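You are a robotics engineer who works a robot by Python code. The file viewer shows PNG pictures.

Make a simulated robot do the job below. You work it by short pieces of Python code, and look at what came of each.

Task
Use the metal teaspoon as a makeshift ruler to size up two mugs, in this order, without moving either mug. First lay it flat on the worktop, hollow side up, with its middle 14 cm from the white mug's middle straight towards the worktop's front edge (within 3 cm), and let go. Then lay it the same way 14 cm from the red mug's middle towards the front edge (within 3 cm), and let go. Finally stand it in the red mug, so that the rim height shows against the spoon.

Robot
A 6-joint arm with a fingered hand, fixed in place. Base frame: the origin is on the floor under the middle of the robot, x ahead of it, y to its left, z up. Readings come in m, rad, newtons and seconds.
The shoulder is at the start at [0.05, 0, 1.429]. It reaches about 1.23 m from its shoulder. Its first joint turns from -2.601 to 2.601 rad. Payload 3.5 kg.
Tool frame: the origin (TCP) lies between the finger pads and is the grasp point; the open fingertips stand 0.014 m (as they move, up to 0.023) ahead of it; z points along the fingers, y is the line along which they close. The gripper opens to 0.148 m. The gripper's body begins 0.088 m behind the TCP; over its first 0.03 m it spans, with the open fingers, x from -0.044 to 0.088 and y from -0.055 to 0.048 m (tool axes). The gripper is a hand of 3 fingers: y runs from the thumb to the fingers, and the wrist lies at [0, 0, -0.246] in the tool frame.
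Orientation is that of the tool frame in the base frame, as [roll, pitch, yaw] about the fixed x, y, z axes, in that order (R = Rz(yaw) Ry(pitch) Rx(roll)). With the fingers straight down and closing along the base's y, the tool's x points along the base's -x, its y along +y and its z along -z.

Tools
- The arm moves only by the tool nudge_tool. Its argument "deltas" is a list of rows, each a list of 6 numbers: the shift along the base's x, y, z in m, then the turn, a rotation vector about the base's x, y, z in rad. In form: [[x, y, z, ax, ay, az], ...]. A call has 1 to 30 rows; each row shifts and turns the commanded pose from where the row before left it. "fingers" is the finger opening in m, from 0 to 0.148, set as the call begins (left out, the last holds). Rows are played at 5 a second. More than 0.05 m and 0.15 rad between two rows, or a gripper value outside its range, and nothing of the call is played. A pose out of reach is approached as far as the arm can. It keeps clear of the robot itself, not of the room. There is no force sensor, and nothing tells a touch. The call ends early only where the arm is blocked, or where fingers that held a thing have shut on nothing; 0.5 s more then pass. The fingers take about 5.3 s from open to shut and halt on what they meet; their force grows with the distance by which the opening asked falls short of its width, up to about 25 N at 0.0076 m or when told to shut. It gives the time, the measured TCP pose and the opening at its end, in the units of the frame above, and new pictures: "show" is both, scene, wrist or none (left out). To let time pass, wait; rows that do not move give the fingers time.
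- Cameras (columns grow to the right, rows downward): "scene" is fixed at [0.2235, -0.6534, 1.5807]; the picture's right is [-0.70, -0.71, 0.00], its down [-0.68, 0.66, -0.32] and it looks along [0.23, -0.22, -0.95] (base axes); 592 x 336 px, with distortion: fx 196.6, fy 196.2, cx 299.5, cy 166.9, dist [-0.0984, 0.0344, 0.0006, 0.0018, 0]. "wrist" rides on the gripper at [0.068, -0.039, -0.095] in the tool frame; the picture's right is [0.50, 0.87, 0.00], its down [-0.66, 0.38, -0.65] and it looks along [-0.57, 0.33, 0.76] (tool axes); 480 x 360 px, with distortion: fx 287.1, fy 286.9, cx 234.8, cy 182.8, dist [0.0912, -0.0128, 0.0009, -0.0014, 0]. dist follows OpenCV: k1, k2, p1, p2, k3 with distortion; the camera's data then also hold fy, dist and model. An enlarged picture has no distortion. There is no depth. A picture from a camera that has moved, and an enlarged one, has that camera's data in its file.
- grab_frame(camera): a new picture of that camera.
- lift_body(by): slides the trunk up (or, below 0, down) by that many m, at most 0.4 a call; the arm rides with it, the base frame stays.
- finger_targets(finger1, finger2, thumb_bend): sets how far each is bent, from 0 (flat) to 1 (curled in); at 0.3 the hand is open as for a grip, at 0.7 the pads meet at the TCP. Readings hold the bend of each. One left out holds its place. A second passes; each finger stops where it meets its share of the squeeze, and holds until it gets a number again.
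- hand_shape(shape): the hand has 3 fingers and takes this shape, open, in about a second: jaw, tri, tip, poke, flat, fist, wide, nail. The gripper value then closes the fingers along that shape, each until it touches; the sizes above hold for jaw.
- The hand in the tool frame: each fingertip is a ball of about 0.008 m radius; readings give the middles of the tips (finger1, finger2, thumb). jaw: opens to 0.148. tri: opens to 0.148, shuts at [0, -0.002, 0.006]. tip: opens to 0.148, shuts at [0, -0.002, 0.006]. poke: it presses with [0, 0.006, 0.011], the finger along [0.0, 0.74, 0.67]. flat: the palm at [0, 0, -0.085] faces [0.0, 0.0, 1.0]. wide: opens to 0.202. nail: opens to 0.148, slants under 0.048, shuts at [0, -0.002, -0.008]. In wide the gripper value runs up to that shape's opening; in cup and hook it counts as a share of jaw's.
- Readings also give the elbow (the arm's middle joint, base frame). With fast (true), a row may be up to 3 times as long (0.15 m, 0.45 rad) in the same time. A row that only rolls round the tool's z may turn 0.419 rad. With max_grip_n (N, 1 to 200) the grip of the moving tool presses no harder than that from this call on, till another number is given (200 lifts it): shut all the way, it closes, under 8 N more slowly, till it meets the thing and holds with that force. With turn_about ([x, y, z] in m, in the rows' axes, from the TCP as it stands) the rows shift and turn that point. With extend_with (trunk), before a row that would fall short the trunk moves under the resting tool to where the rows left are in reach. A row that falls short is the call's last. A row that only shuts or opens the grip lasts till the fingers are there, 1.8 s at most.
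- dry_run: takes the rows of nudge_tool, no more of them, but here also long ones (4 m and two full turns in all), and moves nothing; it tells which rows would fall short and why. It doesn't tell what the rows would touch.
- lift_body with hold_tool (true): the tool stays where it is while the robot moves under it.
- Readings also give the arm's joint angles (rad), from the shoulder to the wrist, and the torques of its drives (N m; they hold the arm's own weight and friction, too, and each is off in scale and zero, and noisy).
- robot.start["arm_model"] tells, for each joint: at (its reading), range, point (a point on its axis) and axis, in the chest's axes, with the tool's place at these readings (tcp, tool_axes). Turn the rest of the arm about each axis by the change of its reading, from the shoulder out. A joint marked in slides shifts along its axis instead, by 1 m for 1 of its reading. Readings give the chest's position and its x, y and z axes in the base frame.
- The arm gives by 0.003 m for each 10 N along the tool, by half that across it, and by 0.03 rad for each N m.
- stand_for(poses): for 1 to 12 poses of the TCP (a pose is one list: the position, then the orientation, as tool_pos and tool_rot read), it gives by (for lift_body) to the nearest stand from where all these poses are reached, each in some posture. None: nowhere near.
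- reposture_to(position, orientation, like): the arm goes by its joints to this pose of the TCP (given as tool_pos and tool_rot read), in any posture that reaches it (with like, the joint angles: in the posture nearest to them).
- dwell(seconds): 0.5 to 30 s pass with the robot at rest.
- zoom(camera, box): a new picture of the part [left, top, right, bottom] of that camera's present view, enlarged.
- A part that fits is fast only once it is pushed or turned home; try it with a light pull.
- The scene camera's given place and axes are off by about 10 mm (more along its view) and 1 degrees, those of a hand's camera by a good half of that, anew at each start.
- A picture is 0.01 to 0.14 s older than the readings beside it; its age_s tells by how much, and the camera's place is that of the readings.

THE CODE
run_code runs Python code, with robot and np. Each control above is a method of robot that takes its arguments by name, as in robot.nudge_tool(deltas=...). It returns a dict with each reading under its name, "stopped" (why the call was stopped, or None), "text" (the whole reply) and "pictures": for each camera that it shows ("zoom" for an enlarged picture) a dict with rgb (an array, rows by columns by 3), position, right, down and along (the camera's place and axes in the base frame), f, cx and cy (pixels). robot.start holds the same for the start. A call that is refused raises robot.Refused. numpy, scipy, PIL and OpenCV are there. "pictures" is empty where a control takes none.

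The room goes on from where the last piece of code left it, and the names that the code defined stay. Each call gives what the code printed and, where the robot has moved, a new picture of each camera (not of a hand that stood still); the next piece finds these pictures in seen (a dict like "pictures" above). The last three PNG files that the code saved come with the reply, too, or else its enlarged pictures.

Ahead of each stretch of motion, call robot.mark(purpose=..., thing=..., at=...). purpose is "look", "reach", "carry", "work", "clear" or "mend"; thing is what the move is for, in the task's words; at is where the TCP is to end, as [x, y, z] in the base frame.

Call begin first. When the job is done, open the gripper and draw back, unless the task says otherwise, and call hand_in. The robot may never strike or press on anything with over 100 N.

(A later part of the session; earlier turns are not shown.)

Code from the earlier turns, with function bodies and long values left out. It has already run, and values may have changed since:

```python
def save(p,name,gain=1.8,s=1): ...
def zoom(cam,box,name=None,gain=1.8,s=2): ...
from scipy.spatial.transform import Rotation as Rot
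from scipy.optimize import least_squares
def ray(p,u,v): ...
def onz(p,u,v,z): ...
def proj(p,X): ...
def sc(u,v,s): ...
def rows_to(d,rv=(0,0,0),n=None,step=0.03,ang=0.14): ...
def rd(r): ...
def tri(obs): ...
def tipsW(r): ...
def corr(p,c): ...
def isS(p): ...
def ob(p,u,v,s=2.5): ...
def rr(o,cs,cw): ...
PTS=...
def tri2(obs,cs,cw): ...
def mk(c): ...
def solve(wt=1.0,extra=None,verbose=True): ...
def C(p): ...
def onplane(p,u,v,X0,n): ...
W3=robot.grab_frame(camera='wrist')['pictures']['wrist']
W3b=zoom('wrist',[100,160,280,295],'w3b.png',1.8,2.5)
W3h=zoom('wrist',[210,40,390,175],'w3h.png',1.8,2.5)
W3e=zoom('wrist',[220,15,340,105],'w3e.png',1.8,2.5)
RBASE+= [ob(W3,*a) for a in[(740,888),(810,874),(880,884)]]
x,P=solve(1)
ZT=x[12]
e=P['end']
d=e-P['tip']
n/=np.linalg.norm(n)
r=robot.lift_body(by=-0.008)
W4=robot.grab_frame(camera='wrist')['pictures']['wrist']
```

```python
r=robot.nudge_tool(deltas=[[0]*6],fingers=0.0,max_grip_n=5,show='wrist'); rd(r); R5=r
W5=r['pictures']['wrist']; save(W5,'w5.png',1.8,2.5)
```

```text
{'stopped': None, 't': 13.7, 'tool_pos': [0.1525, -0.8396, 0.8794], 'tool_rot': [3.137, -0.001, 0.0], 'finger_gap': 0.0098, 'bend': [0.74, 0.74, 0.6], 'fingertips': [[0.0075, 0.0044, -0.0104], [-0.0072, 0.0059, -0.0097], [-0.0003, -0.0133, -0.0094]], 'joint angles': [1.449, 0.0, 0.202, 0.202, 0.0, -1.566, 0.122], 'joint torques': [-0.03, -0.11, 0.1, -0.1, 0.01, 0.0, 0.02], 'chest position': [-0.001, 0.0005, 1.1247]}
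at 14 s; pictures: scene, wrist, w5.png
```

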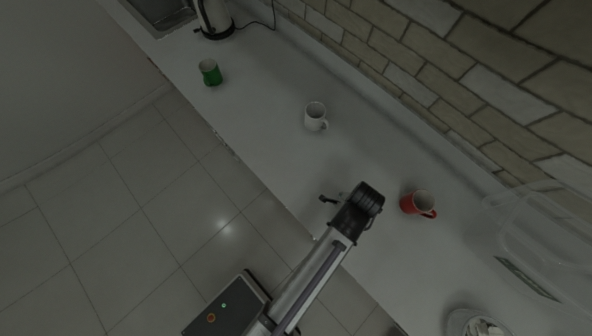

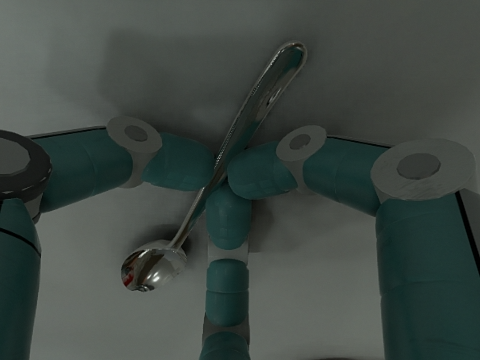

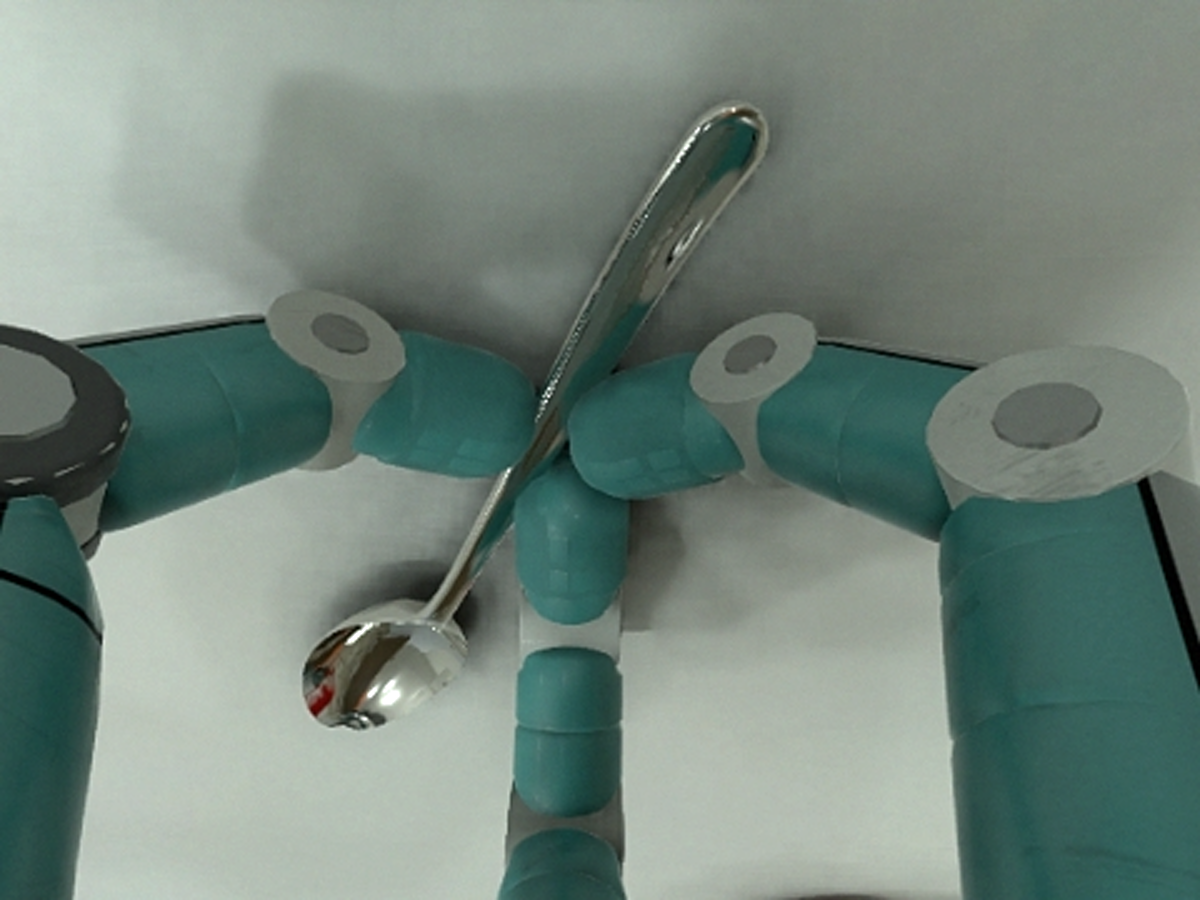

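```python
robot.mark(purpose='carry',thing='metal teaspoon, to 14 cm in front of the white mug',at=[0.495,-0.885,0.88])
r=robot.lift_body(by=0.03); rd(r); R6=r
W6=robot.grab_frame(camera='wrist')['pictures']['wrist']; save(W6,'w6.png',1.8,2.5)
```

```text
{'stopped': None, 't': 14.7, 'tool_pos': [0.1523, -0.8396, 0.9089], 'tool_rot': [3.137, -0.001, 0.0], 'finger_gap': 0.0082, 'bend': [0.74, 0.74, 0.61], 'fingertips': [[0.0075, 0.0044, -0.0104], [-0.0061, 0.0049, -0.0092], [0.0005, -0.013, -0.0094]], 'joint angles': [1.449, 0.0, 0.202, 0.202, 0.0, -1.566, 0.122], 'joint torques': [0.57, -0.13, 0.24, -0.02, 0.06, -0.03, 0.01], 'chest position': [-0.0002, 0.0006, 1.1556]}
at 15 s; pictures: scene, wrist, w6.png
```

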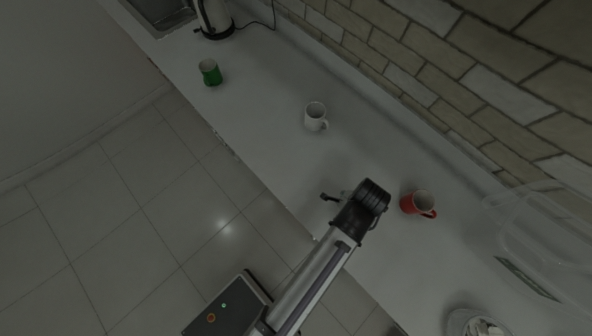

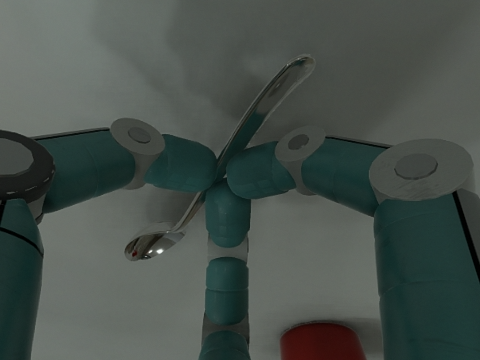

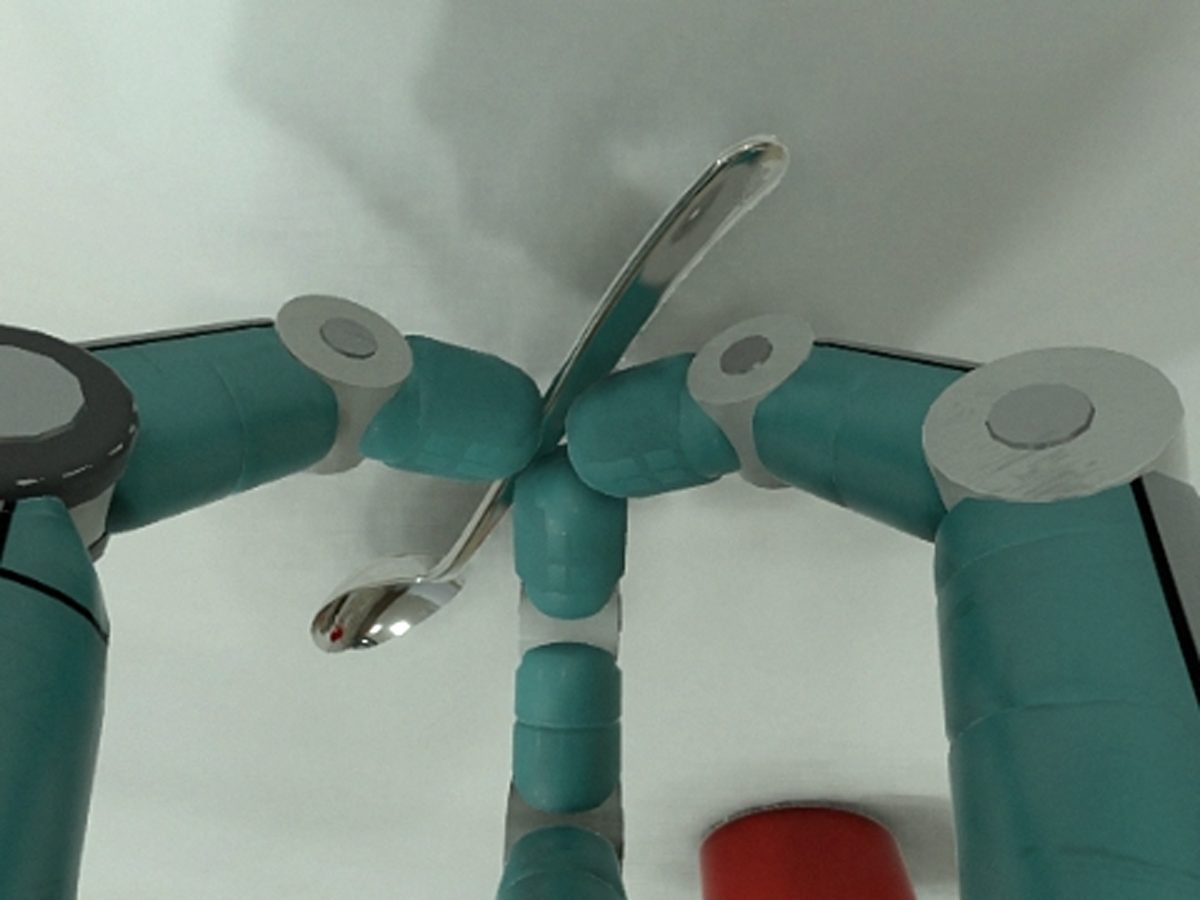

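```python
M=np.array([[0.0645,-0.8343,0.892],[0.1105,-0.8343,0.893],[0.204,-0.8343,0.882]])-[0.153,-0.8343,0.886]
def fitspoon(p,uv,r,x0=None,prior=None):
    p=C(p); uv=np.array([sc(u,v,2.5) for u,v in uv]); tp=np.array(r['tool_pos'])
    def f(q):
        X=Rot.from_rotvec(q[3:]).apply(M)+tp+q[:3]
        return np.r_[(proj(p,X)-uv).ravel(),q[3]*1, (q[:3]-(prior if prior is not None else [0,0.004,0.007]))/0.004]
    s=least_squares(f,np.zeros(6) if x0 is None else x0,x_scale=.01); q=s.x
    X=Rot.from_rotvec(q[3:]).apply(M)+tp+q[:3]
    print(q,s.fun,'\n',X); return q,X
fitspoon(W5,[(345,727),(432,620),(755,108)],R5)
fitspoon(W6,[(322,647),(432,577),(780,140)],R6)
W7=robot.grab_frame(camera='wrist'); print(W7['t'] if 't' in W7 else W7['text']); W7=W7['pictures']['wrist']; save(W7,'w7.png',1.8,2.5)
W7z=zoom('wrist',[110,130,290,275],'w7z.png',2.2,2.5)
```

```text
[ 0.0001  0.0055  0.0074  0.2222 -0.0147 -0.0121] [ 0.0318  0.0541 -0.0116 -0.0765  0.0118  0.0257  0.2222  0.0294  0.3671  0.0902] 
 [[ 0.064  -0.8342  0.8914]
 [ 0.11   -0.8351  0.893 ]
 [ 0.2037 -0.8339  0.8835]]
[ 0.0015  0.0059  0.0083  1.1017 -0.2052 -0.0383] [ 1.4919  1.4263 -1.8602 -1.7271  0.3538  0.3069  1.1017  0.3681  0.4694  0.3336] 
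 [[ 0.0659 -0.8273  0.9069]
 [ 0.1108 -0.8343  0.9141]
 [ 0.2045 -0.837   0.9229]]
taken
w7z.png (358, 480, 3) 715.4 324.0 130.9
at 15 s; pictures: w7.png, w7z.png
```

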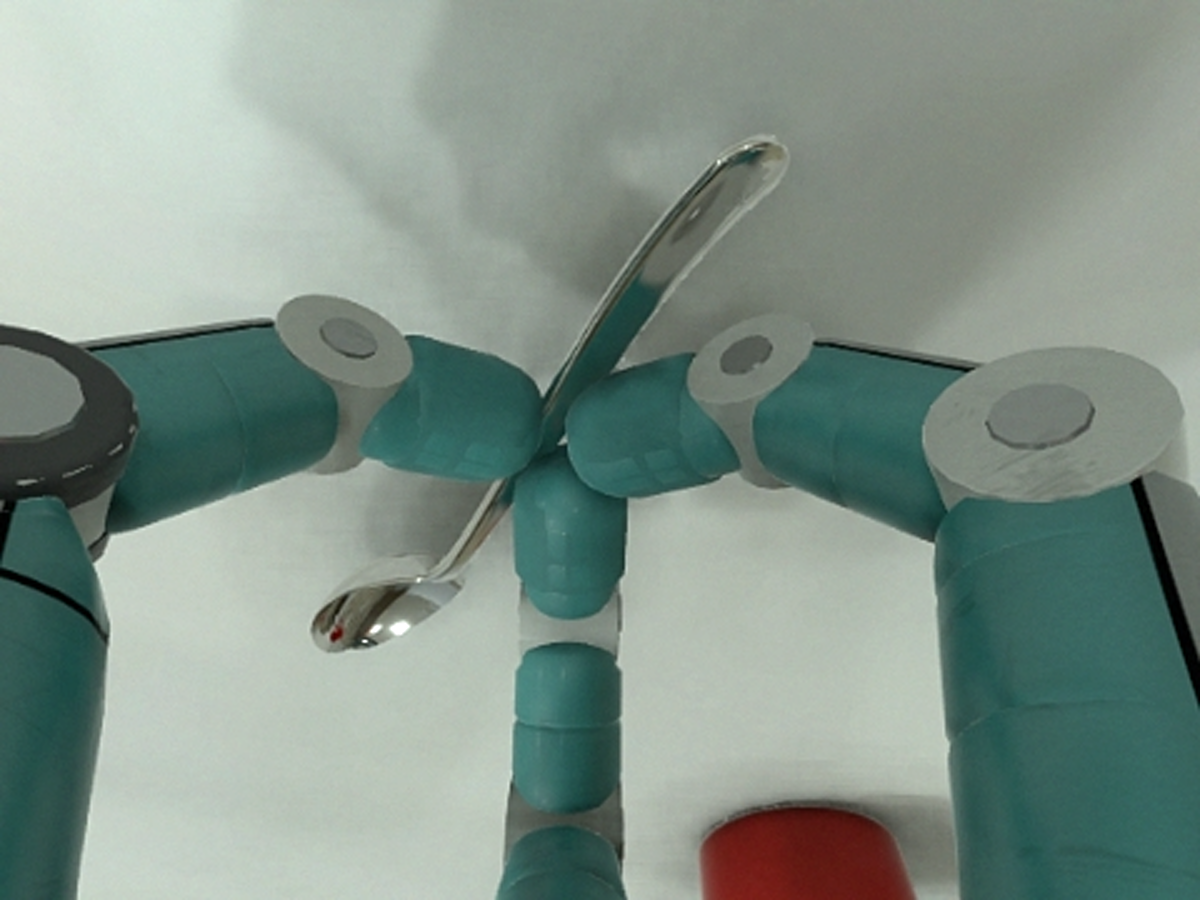

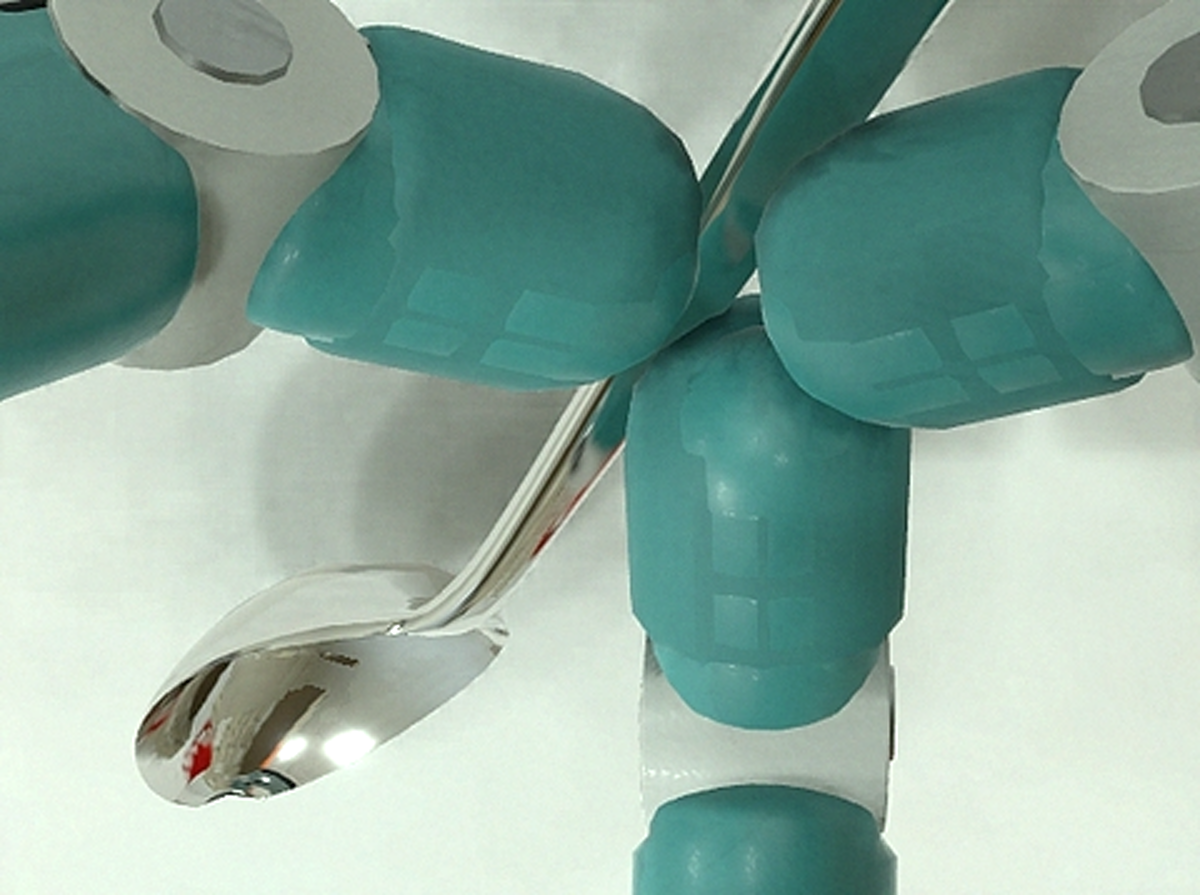

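```python
r=robot.nudge_tool(deltas=rows_to([0.345,-0.046,0],step=0.022),show='wrist'); rd(r); R8=r
W8=r['pictures']['wrist']; save(W8,'w8.png',1.8,2.5)
```

```text
{'stopped': None, 't': 18.7, 'tool_pos': [0.4985, -0.8855, 0.9101], 'tool_rot': [3.137, 0.0, -0.002], 'finger_gap': 0.0082, 'bend': [0.74, 0.74, 0.61], 'fingertips': [[0.0075, 0.0044, -0.0104], [-0.0061, 0.0049, -0.0092], [0.0005, -0.013, -0.0094]], 'joint angles': [1.101, 0.0, 0.276, 0.276, -0.002, -1.566, 0.469], 'joint torques': [-0.21, -0.12, -0.31, -0.38, 0.06, 0.03, 0.05], 'chest position': [-0.0005, -0.0013, 1.1568]}
at 19 s; pictures: scene, wrist, w8.png
```

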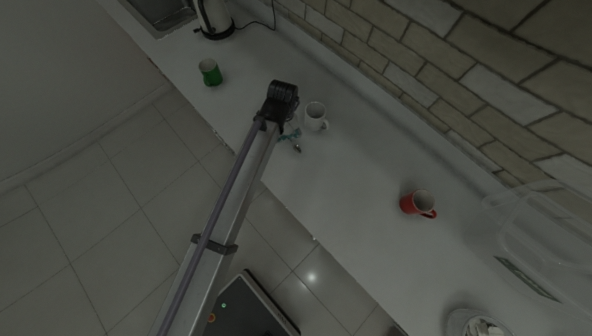

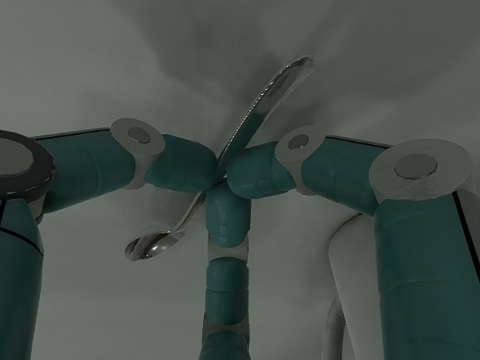

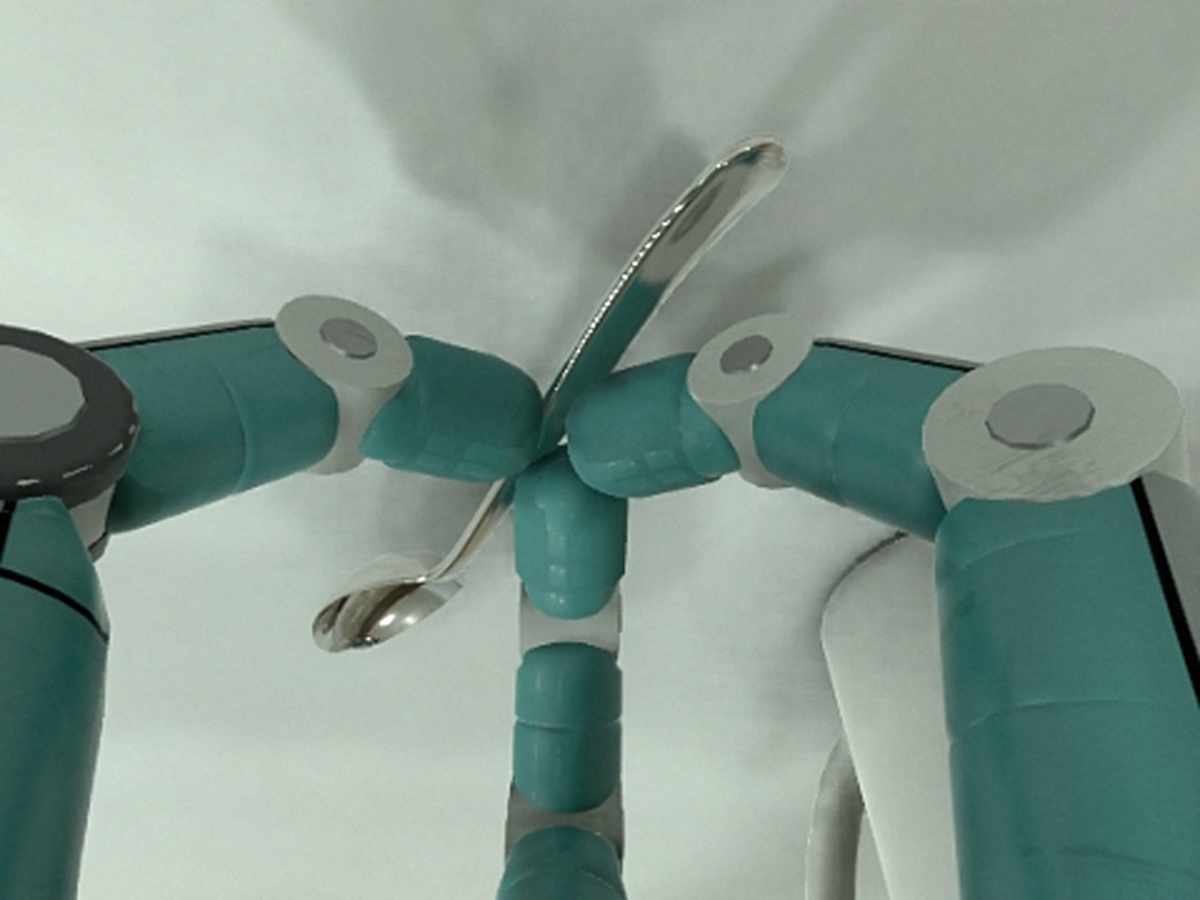

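```python
for uv in [(900,538),(862,560),(835,588),(824,612)]:
    X=onz(C(W8),*sc(*uv,2.5),ZT+.004); print(X,np.hypot(X[0]-x[20],X[1]-x[21]))
S8z=zoom('scene',[265,100,345,160],'s8z.png',1.8,2.5)
```

```text
[ 0.4871 -0.9787  0.8844] 0.04237879389458863
[ 0.4768 -0.9769  0.8844] 0.04285400472632012
[ 0.4655 -0.9789  0.8844] 0.042379262823751
[ 0.4566 -0.9833  0.8844] 0.04160724167799178
s8z.png (335, 592, 3) 1073.9 265.6 372.1
at 19 s; pictures: s8z.png
```

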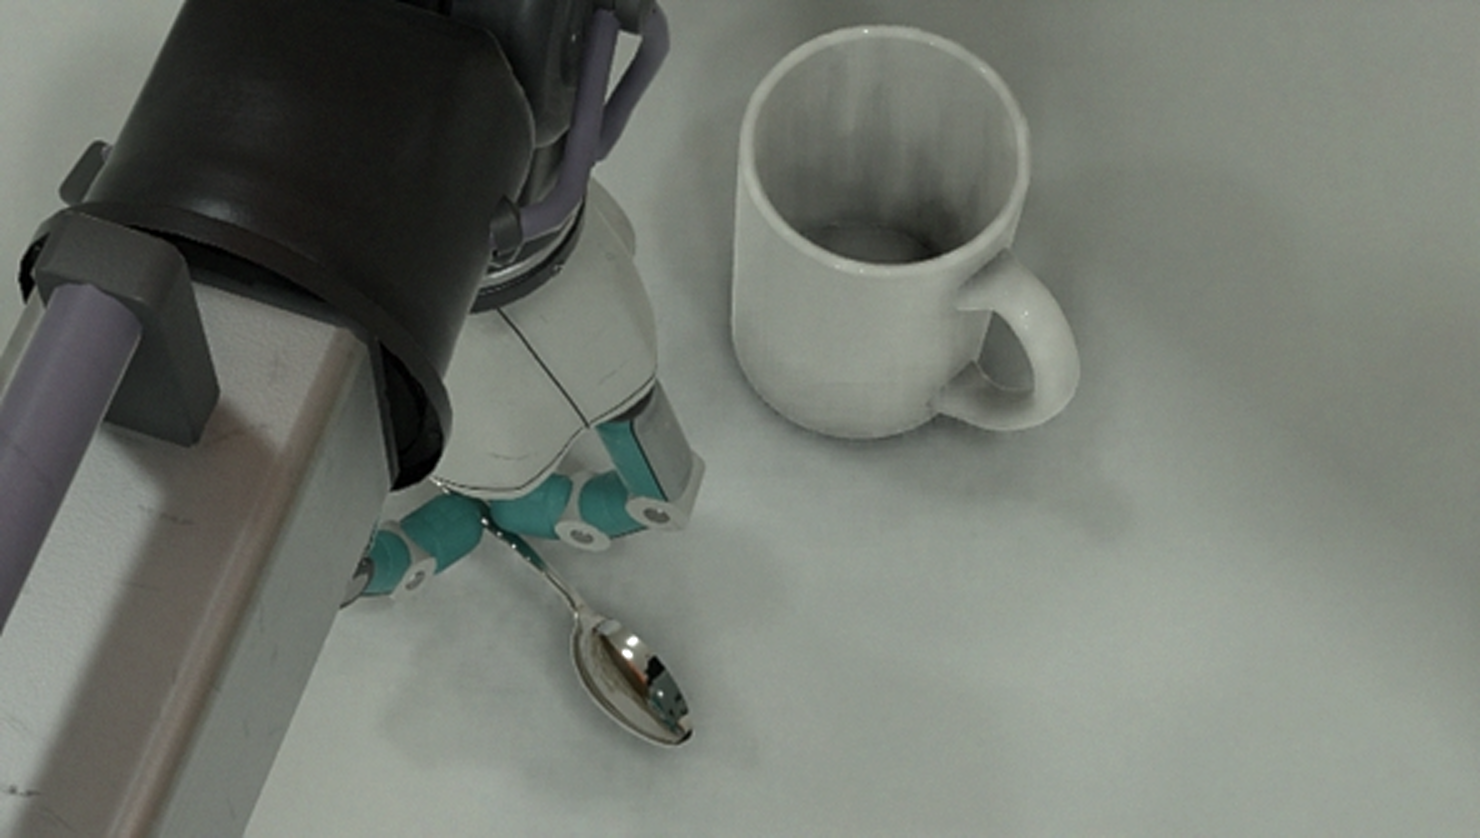

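```python
r=robot.lift_body(by=-0.027); rd(r); R9=r
W9=robot.grab_frame(camera='wrist')['pictures']['wrist']; save(W9,'w9.png',1.8,2.5)
S9z=zoom('scene',[265,100,345,160],'s9z.png',1.8,2.5)
```

```text
{'stopped': None, 't': 19.6, 'tool_pos': [0.499, -0.8844, 0.8833], 'tool_rot': [3.137, -0.001, -0.002], 'finger_gap': 0.0085, 'bend': [0.75, 0.75, 0.61], 'fingertips': [[0.007, 0.0064, -0.0099], [-0.0055, 0.005, -0.0098], [0.0004, -0.0125, -0.0104]], 'joint angles': [1.101, 0.0, 0.276, 0.276, -0.002, -1.566, 0.469], 'joint torques': [-0.04, -0.12, -1.4, -1.03, 0.04, -0.33, 0.02], 'chest position': [0.0001, -0.0004, 1.1281]}
s9z.png (335, 592, 3) 1073.9 265.6 372.1
at 20 s; pictures: scene, wrist, w9.png, s9z.png
```

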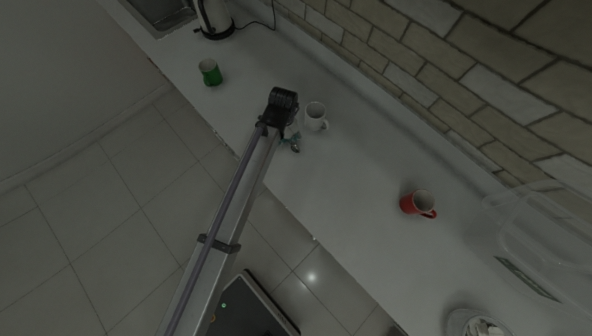

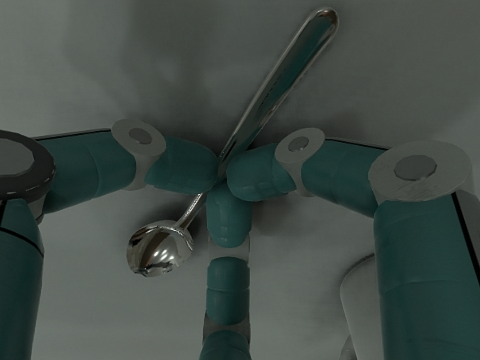

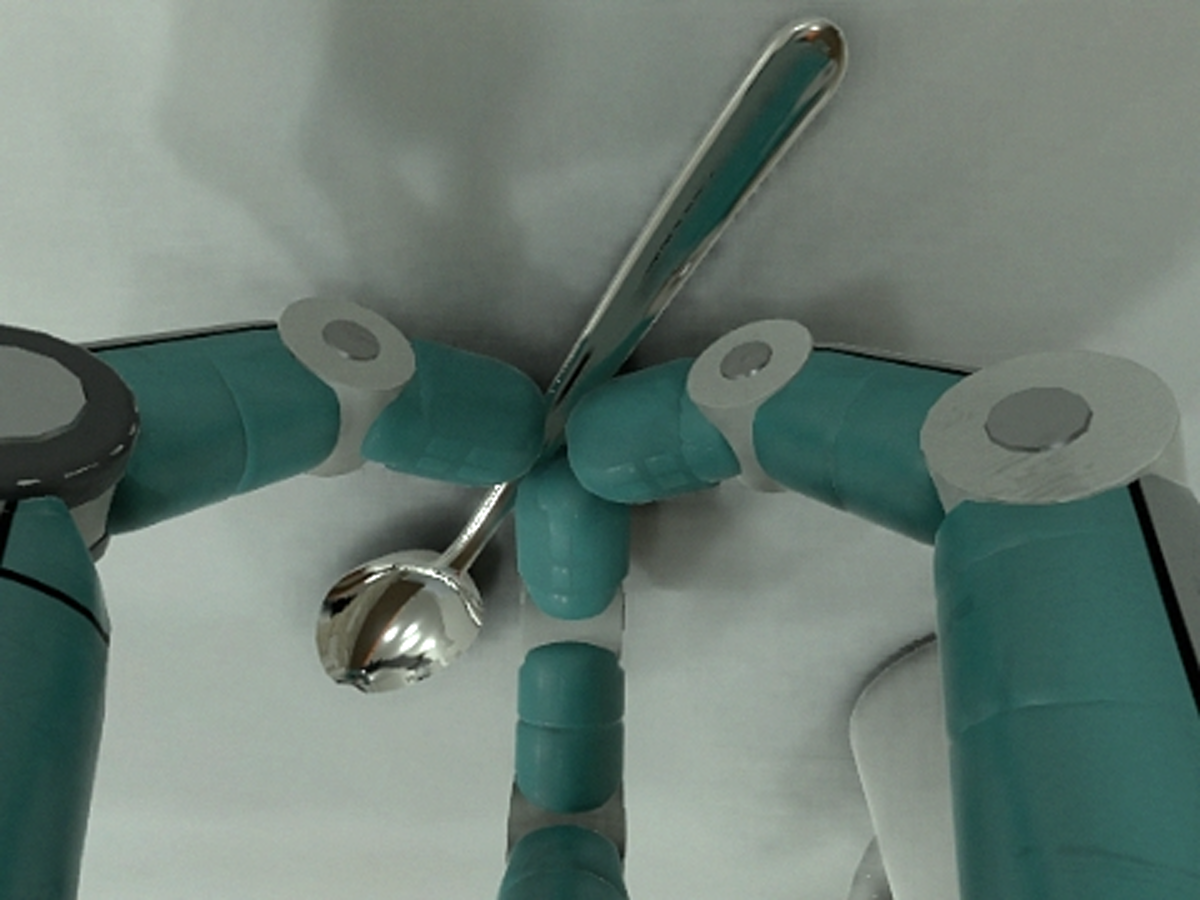

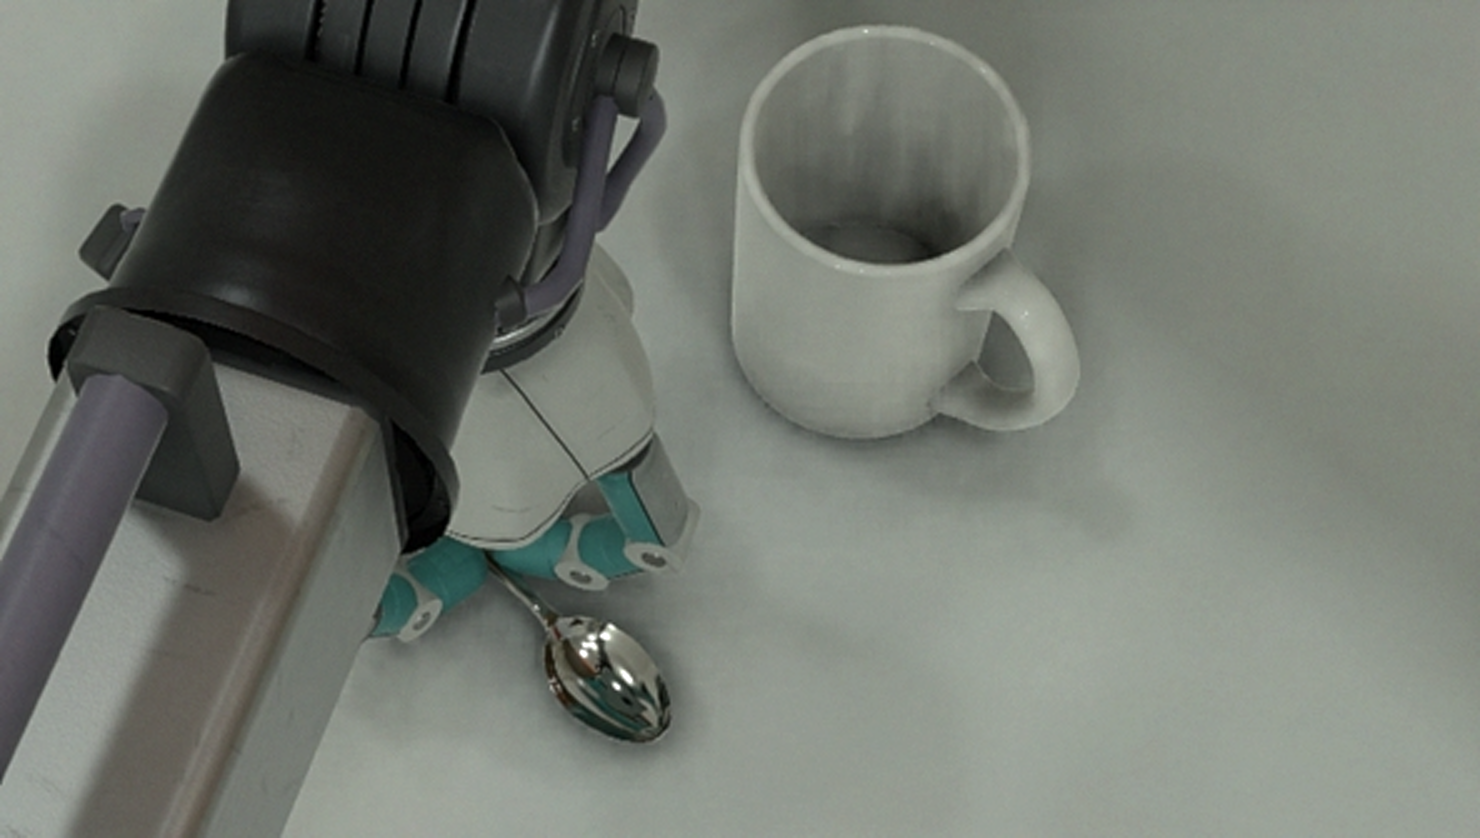

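```python
robot.mark(purpose='clear',thing='metal teaspoon, laid in front of the white mug',at=[0.499,-0.884,0.933])
r=robot.nudge_tool(deltas=[[0]*6],fingers=0.034,show='wrist'); rd(r); R10=r; W10=r['pictures']['wrist']; save(W10,'w10.png',1.8,2.5)
r=robot.lift_body(by=0.05); rd(r)
r=robot.dwell(seconds=1.0); R11=r
W11=robot.grab_frame(camera='wrist')['pictures']['wrist']; save(W11,'w11.png',1.8,2.5)
S11z=zoom('scene',[265,100,345,160],'s11z.png',1.8,2.5)
```

```text
{'stopped': None, 't': 20.9, 'tool_pos': [0.4989, -0.8841, 0.883], 'tool_rot': [3.137, 0.0, 0.0], 'finger_gap': 0.0327, 'bend': [0.66, 0.66, 0.54], 'fingertips': [[0.0226, 0.0125, -0.0075], [-0.0231, 0.0119, -0.0082], [0.0003, -0.0251, -0.0077]], 'joint angles': [1.101, 0.0, 0.276, 0.276, -0.002, -1.566, 0.469], 'joint torques': [0.24, -0.11, 0.08, -0.04, 0.04, -0.02, 0.03], 'chest position': [0.0002, -0.0006, 1.1281]}
{'stopped': None, 't': 22.1, 'tool_pos': [0.4975, -0.8859, 0.9331], 'tool_rot': [3.137, -0.001, 0.0], 'finger_gap': 0.0327, 'bend': [0.66, 0.66, 0.54], 'fingertips': [[0.0226, 0.0125, -0.0075], [-0.0231, 0.0119, -0.0082], [0.0003, -0.0251, -0.0077]], 'joint angles': [1.101, 0.0, 0.276, 0.276, -0.002, -1.566, 0.469], 'joint torques': [-0.24, -0.11, 0.13, -0.02, 0.05, -0.05, 0.04], 'chest position': [0.0003, -0.0005, 1.1789]}
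s11z.png (335, 592, 3) 1073.9 265.6 372.1
at 23 s; pictures: scene, wrist, w10.png, w11.png, s11z.png
```

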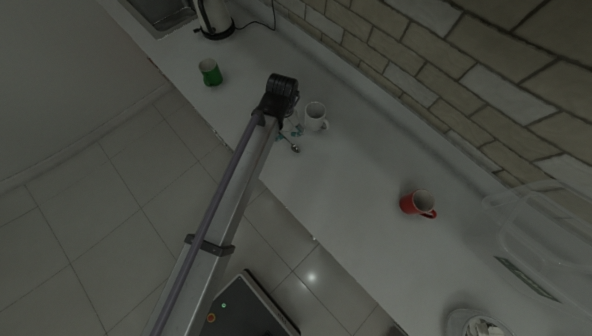

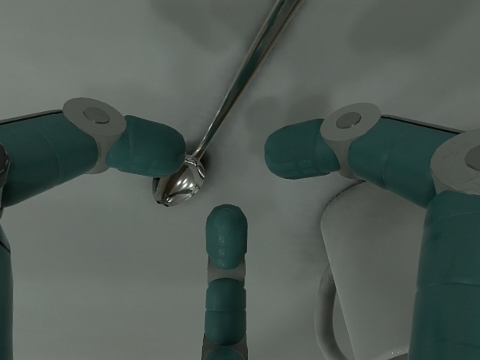

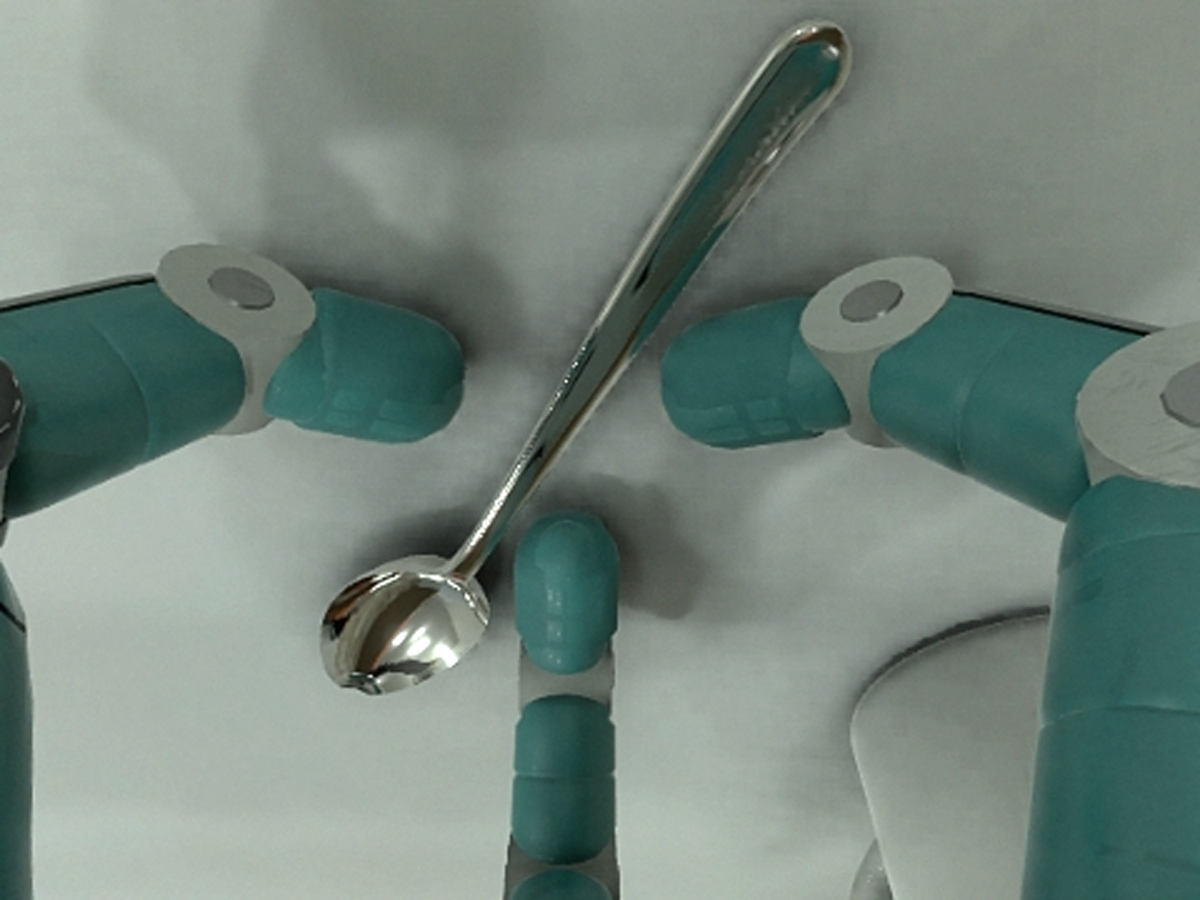

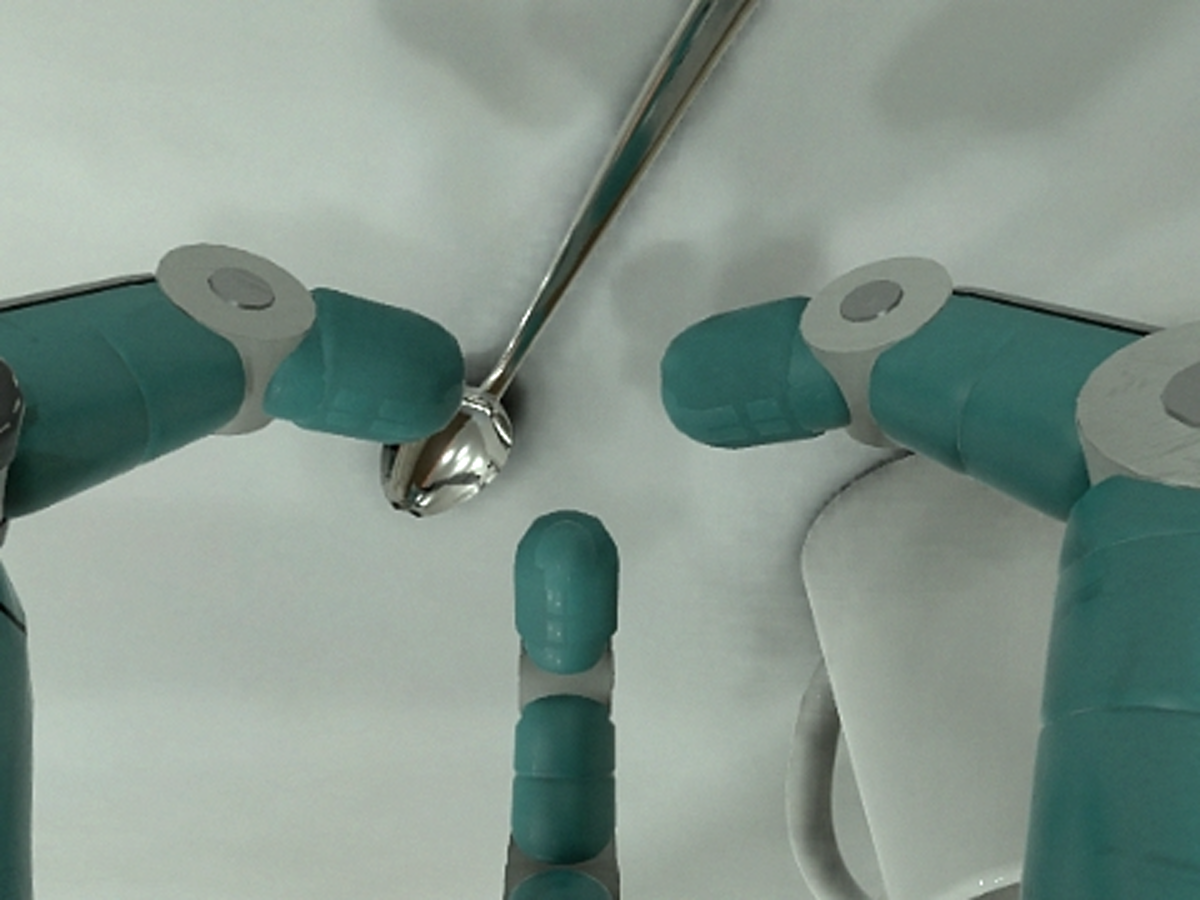

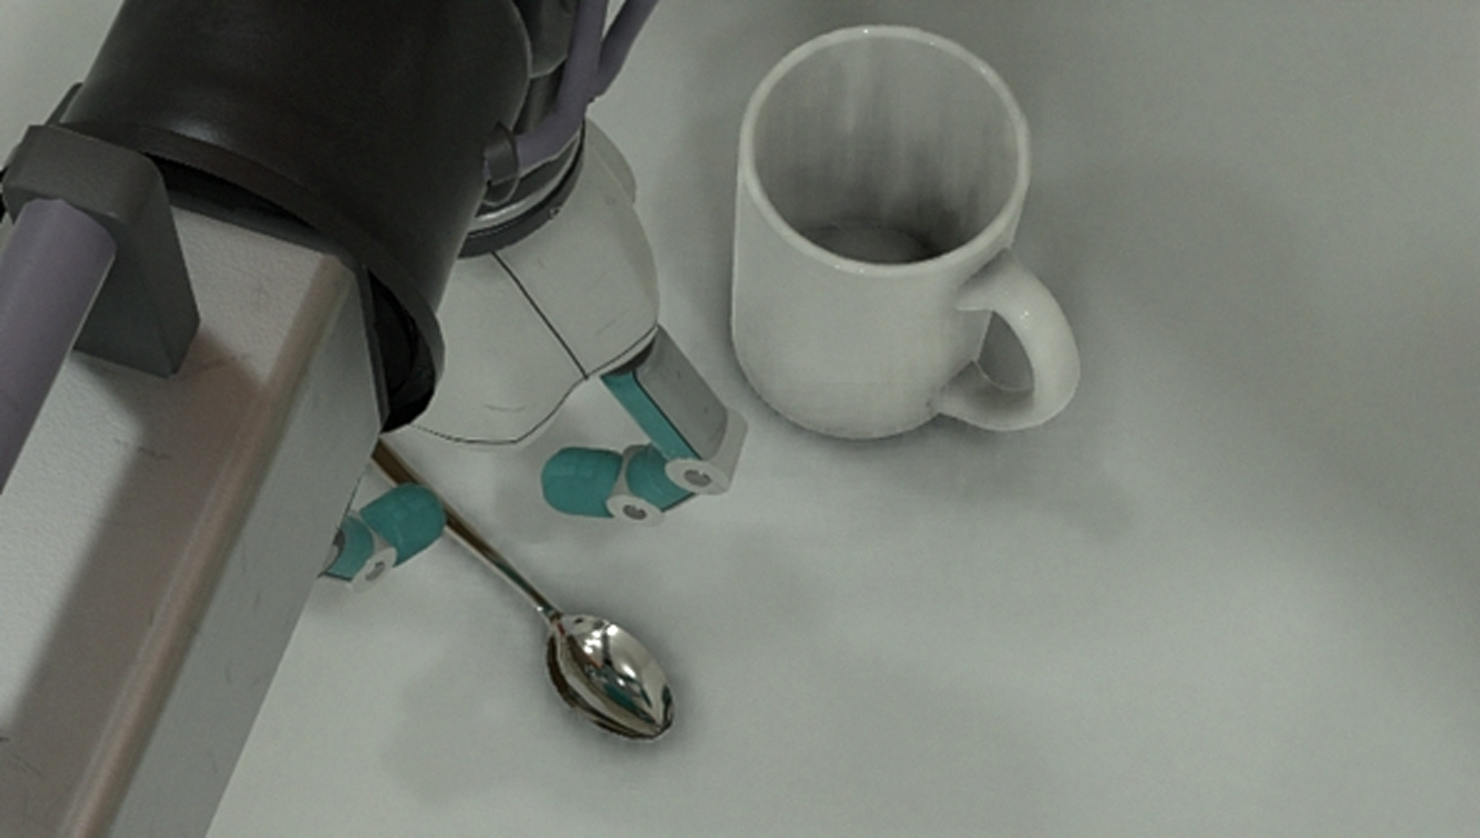

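```python
MF=np.array([[-0.0698,0,0.012],[-0.0238,0,0.013],[0.0698,0,0.002]])
def fitflat(p,uv,idx=(0,1,2),zs=0.01):
    p=C(p); uv=np.array([sc(u,v,2.5) for u,v in uv])
    def f(q):
        X=Rot.from_rotvec([0,0,q[3]]).apply(MF[list(idx)])+q[:3]
        return np.r_[(proj(p,X)-uv).ravel(),(q[2]-0.88)/zs]
    s=least_squares(f,np.r_[p['position'][:2]-[.08,.04],.88,0],x_scale=.01); print(s.x,s.fun); return s.x
fitflat(W3,[(347,690),(433,577),(738,81)])
fitflat(W4,[(342,729),(429,619),(753,110)])
q10=fitflat(W10,[(357,691),(458,575),(838,27)])
fitflat(W11,[(405,513),(488,395)],(0,1),.001)
fitflat(S11z,[(666,733),(560,622)],(0,1),.0001)
pts=[onz(C(W10),*sc(*uv,2.5),ZT+.004) for uv in [(1045,612),(980,626),(920,652),(875,685),(855,715)]]+[onz(C(W11),*sc(*uv,2.5),ZT+.004) for uv in [(905,457),(860,479),(825,508),(806,540)]]
pts=np.array(pts); s=least_squares(lambda c:np.hypot(*(pts[:,:2]-c).T)-0.0385,[.477,-1.02]); print('white',s.x,s.fun,'offset',q10[:2]-s.x)
```

```text
[ 0.1343 -0.8338  0.88   -0.0056] [ 0.8748 -0.1082 -1.1148  0.0095  0.242   0.0592 -0.0021]
[ 0.1353 -0.8344  0.8797 -0.0023] [ 0.6397  0.1434 -0.8093 -0.2274  0.1732  0.0713 -0.0266]
[ 0.4899 -0.8824  0.8801 -0.0353] [ 0.7782  0.3483 -0.9819 -0.4669  0.2059  0.1119  0.0095]
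[ 0.4905 -0.883   0.8801 -0.049 ] [ 0.1149 -0.2863 -0.1013  0.2053  0.1142]
[ 0.4888 -0.8854  0.88   -0.0427] [ 0.1833  0.2216 -0.1852 -0.2301 -0.0026]
white [ 0.4783 -1.0177] [ 0.0003  0.0004 -0.0001 -0.0002  0.0001 -0.0004 -0.0002  0.0001  0.0002] offset [0.0116 0.1353]
at 23 s; pictures: none, as the robot has not moved
```

```python
def T(obs): return tri([(C(p),*sc(u,v,2.5)) for p,u,v in obs])
def intool(X,r): return Rot.from_euler('xyz',r['tool_rot']).inv().apply(np.array(X)-r['tool_pos'])
for nm,o in dict(tip=[(S8z,688,739),(W8,345,648)],neck=[(S8z,585,615),(W8,432,577)]).items():
    X,e_=T(o); print('held',nm,intool(X,R8),e_)
for nm,o in dict(tip=[(S11z,666,733),(W11,405,513)],neck=[(S11z,560,622),(W11,488,395)]).items():
    X,e_=T(o); print('lying',nm,X,e_)
# handle profile from W4 and W10 using known vertical plane
def profile(p,q,mids):
    n=np.array([-np.sin(q[3]),np.cos(q[3]),0]); d=np.array([np.cos(q[3]),np.sin(q[3]),0])
    for uv in mids:
        m=onplane(C(p),*sc(*uv,2.5),q[:3],n); print('  s %.4f h %.4f'%((m-q[:3])@d,m[2]-q[2]))
q3=fitflat(W3,[(347,690),(433,577),(738,81)])
profile(W3e,q3,[(660,310),(575,440),(470,590),(350,790)])
profile(W3h,q3,[(484,80),(384,225),(255,425),(115,667)])
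profile(W3b,q3,[(747,27),(636,225),(551,375)])
# finger joints (axle caps seen in the wrist view; each finger lies in its own radial plane)
def joint(p,r,uv,k,half):
    dr=np.array([[.866,.5,0],[-.866,.5,0],[0,-1,0]][k]); nn=np.cross(dr,[0,0,1])
    o,d=ray(C(p),*sc(*uv,2.5)); R_=Rot.from_euler('xyz',r['tool_rot']); o=intool(o,r); d=R_.inv().apply(d)
    if o@nn<0: nn=-nn
    X=o+d*(half-o@nn)/(d@nn); return np.array([X@dr,X[2]])
print('closed f1 DIP',joint(W8,R8,(746,353),0,.009),'PIP',joint(W8,R8,(1040,415),0,.0105),'thumb',joint(W8,R8,(348,338),2,.009))
print('open f1 DIP',joint(W11,R11,(871,300),0,.009),'PIP',joint(W11,R11,(1215,395),0,.0105),'thumb',joint(W11,R11,(241,288),2,.009))
print('f2 scene closed',joint(S8z,R8,(582,537),1,.009),joint(S8z,R8,(655,513),1,.0105))
print('f2 scene open',joint(S11z,R11,(635,512),1,.009),joint(S11z,R11,(697,477),1,.0105))
```

```text
held tip [-0.0887 -0.0067  0.0048] [0.0029, 0.0029]
held neck [-0.0445 -0.0031 -0.0038] [0.0021, 0.0021]
lying tip [ 0.4194 -0.8811  0.8916] [0.0014, 0.0014]
lying neck [ 0.4653 -0.8835  0.8915] [0.0013, 0.0013]
[ 0.1343 -0.8338  0.88   -0.0056] [ 0.8748 -0.1082 -1.1148  0.0095  0.242   0.0592 -0.0021]
  s 0.0653 h 0.0022
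  s 0.0608 h 0.0024
  s 0.0550 h 0.0019
  s 0.0475 h 0.0032
  s 0.0633 h 0.0019
  s 0.0550 h 0.0013
  s 0.0428 h 0.0020
  s 0.0276 h 0.0055
  s 0.0167 h 0.0076
  s 0.0023 h 0.0117
  s -0.0097 h 0.0149
closed f1 DIP [ 0.0296 -0.0167] PIP [ 0.05   -0.0432] thumb [ 0.0343 -0.0178]
open f1 DIP [ 0.0464 -0.0168] PIP [ 0.0618 -0.047 ] thumb [ 0.0463 -0.0151]
f2 scene closed [ 0.0333 -0.0227] [ 0.0542 -0.0513]
f2 scene open [ 0.0473 -0.0232] [ 0.064  -0.0544]
at 23 s; pictures: none, as the robot has not moved
```

```python
robot.mark(purpose='reach',thing='metal teaspoon',at=[0.498,-0.887,0.88])
r=robot.nudge_tool(deltas=[[0,-0.002,0,0,0,-0.037]],fingers=0.029); rd(r)
r=robot.lift_body(by=-0.0532); rd(r); R12=r
W12=robot.grab_frame(camera='wrist')['pictures']['wrist']; save(W12,'w12.png',1.8,2.5)
```

```text
{'stopped': None, 't': 23.9, 'tool_pos': [0.4968, -0.886, 0.9336], 'tool_rot': [3.136, -0.001, -0.036], 'finger_gap': 0.0299, 'bend': [0.68, 0.68, 0.56], 'fingertips': [[0.0188, 0.0107, -0.0098], [-0.0188, 0.011, -0.0093], [0.0, -0.0225, -0.009]], 'joint angles': [1.103, 0.0, 0.276, 0.276, -0.002, -1.566, 0.504], 'joint torques': [0.04, -0.13, -0.19, -0.22, 0.02, -0.02, -0.02], 'chest position': [0.0002, -0.0004, 1.1788]}
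{'stopped': None, 't': 25.1, 'tool_pos': [0.4973, -0.8853, 0.8804], 'tool_rot': [3.136, 0.001, -0.036], 'finger_gap': 0.0293, 'bend': [0.67, 0.67, 0.56], 'fingertips': [[0.019, 0.0124, -0.0072], [-0.0199, 0.011, -0.0079], [0.0002, -0.0214, -0.0084]], 'joint angles': [1.103, 0.0, 0.276, 0.276, -0.002, -1.566, 0.504], 'joint torques': [-1.02, -0.12, -0.18, -0.32, 0.15, -0.03, 0.02], 'chest position': [0.0006, -0.0, 1.1256]}
at 25 s; pictures: scene, wrist, w12.png
```

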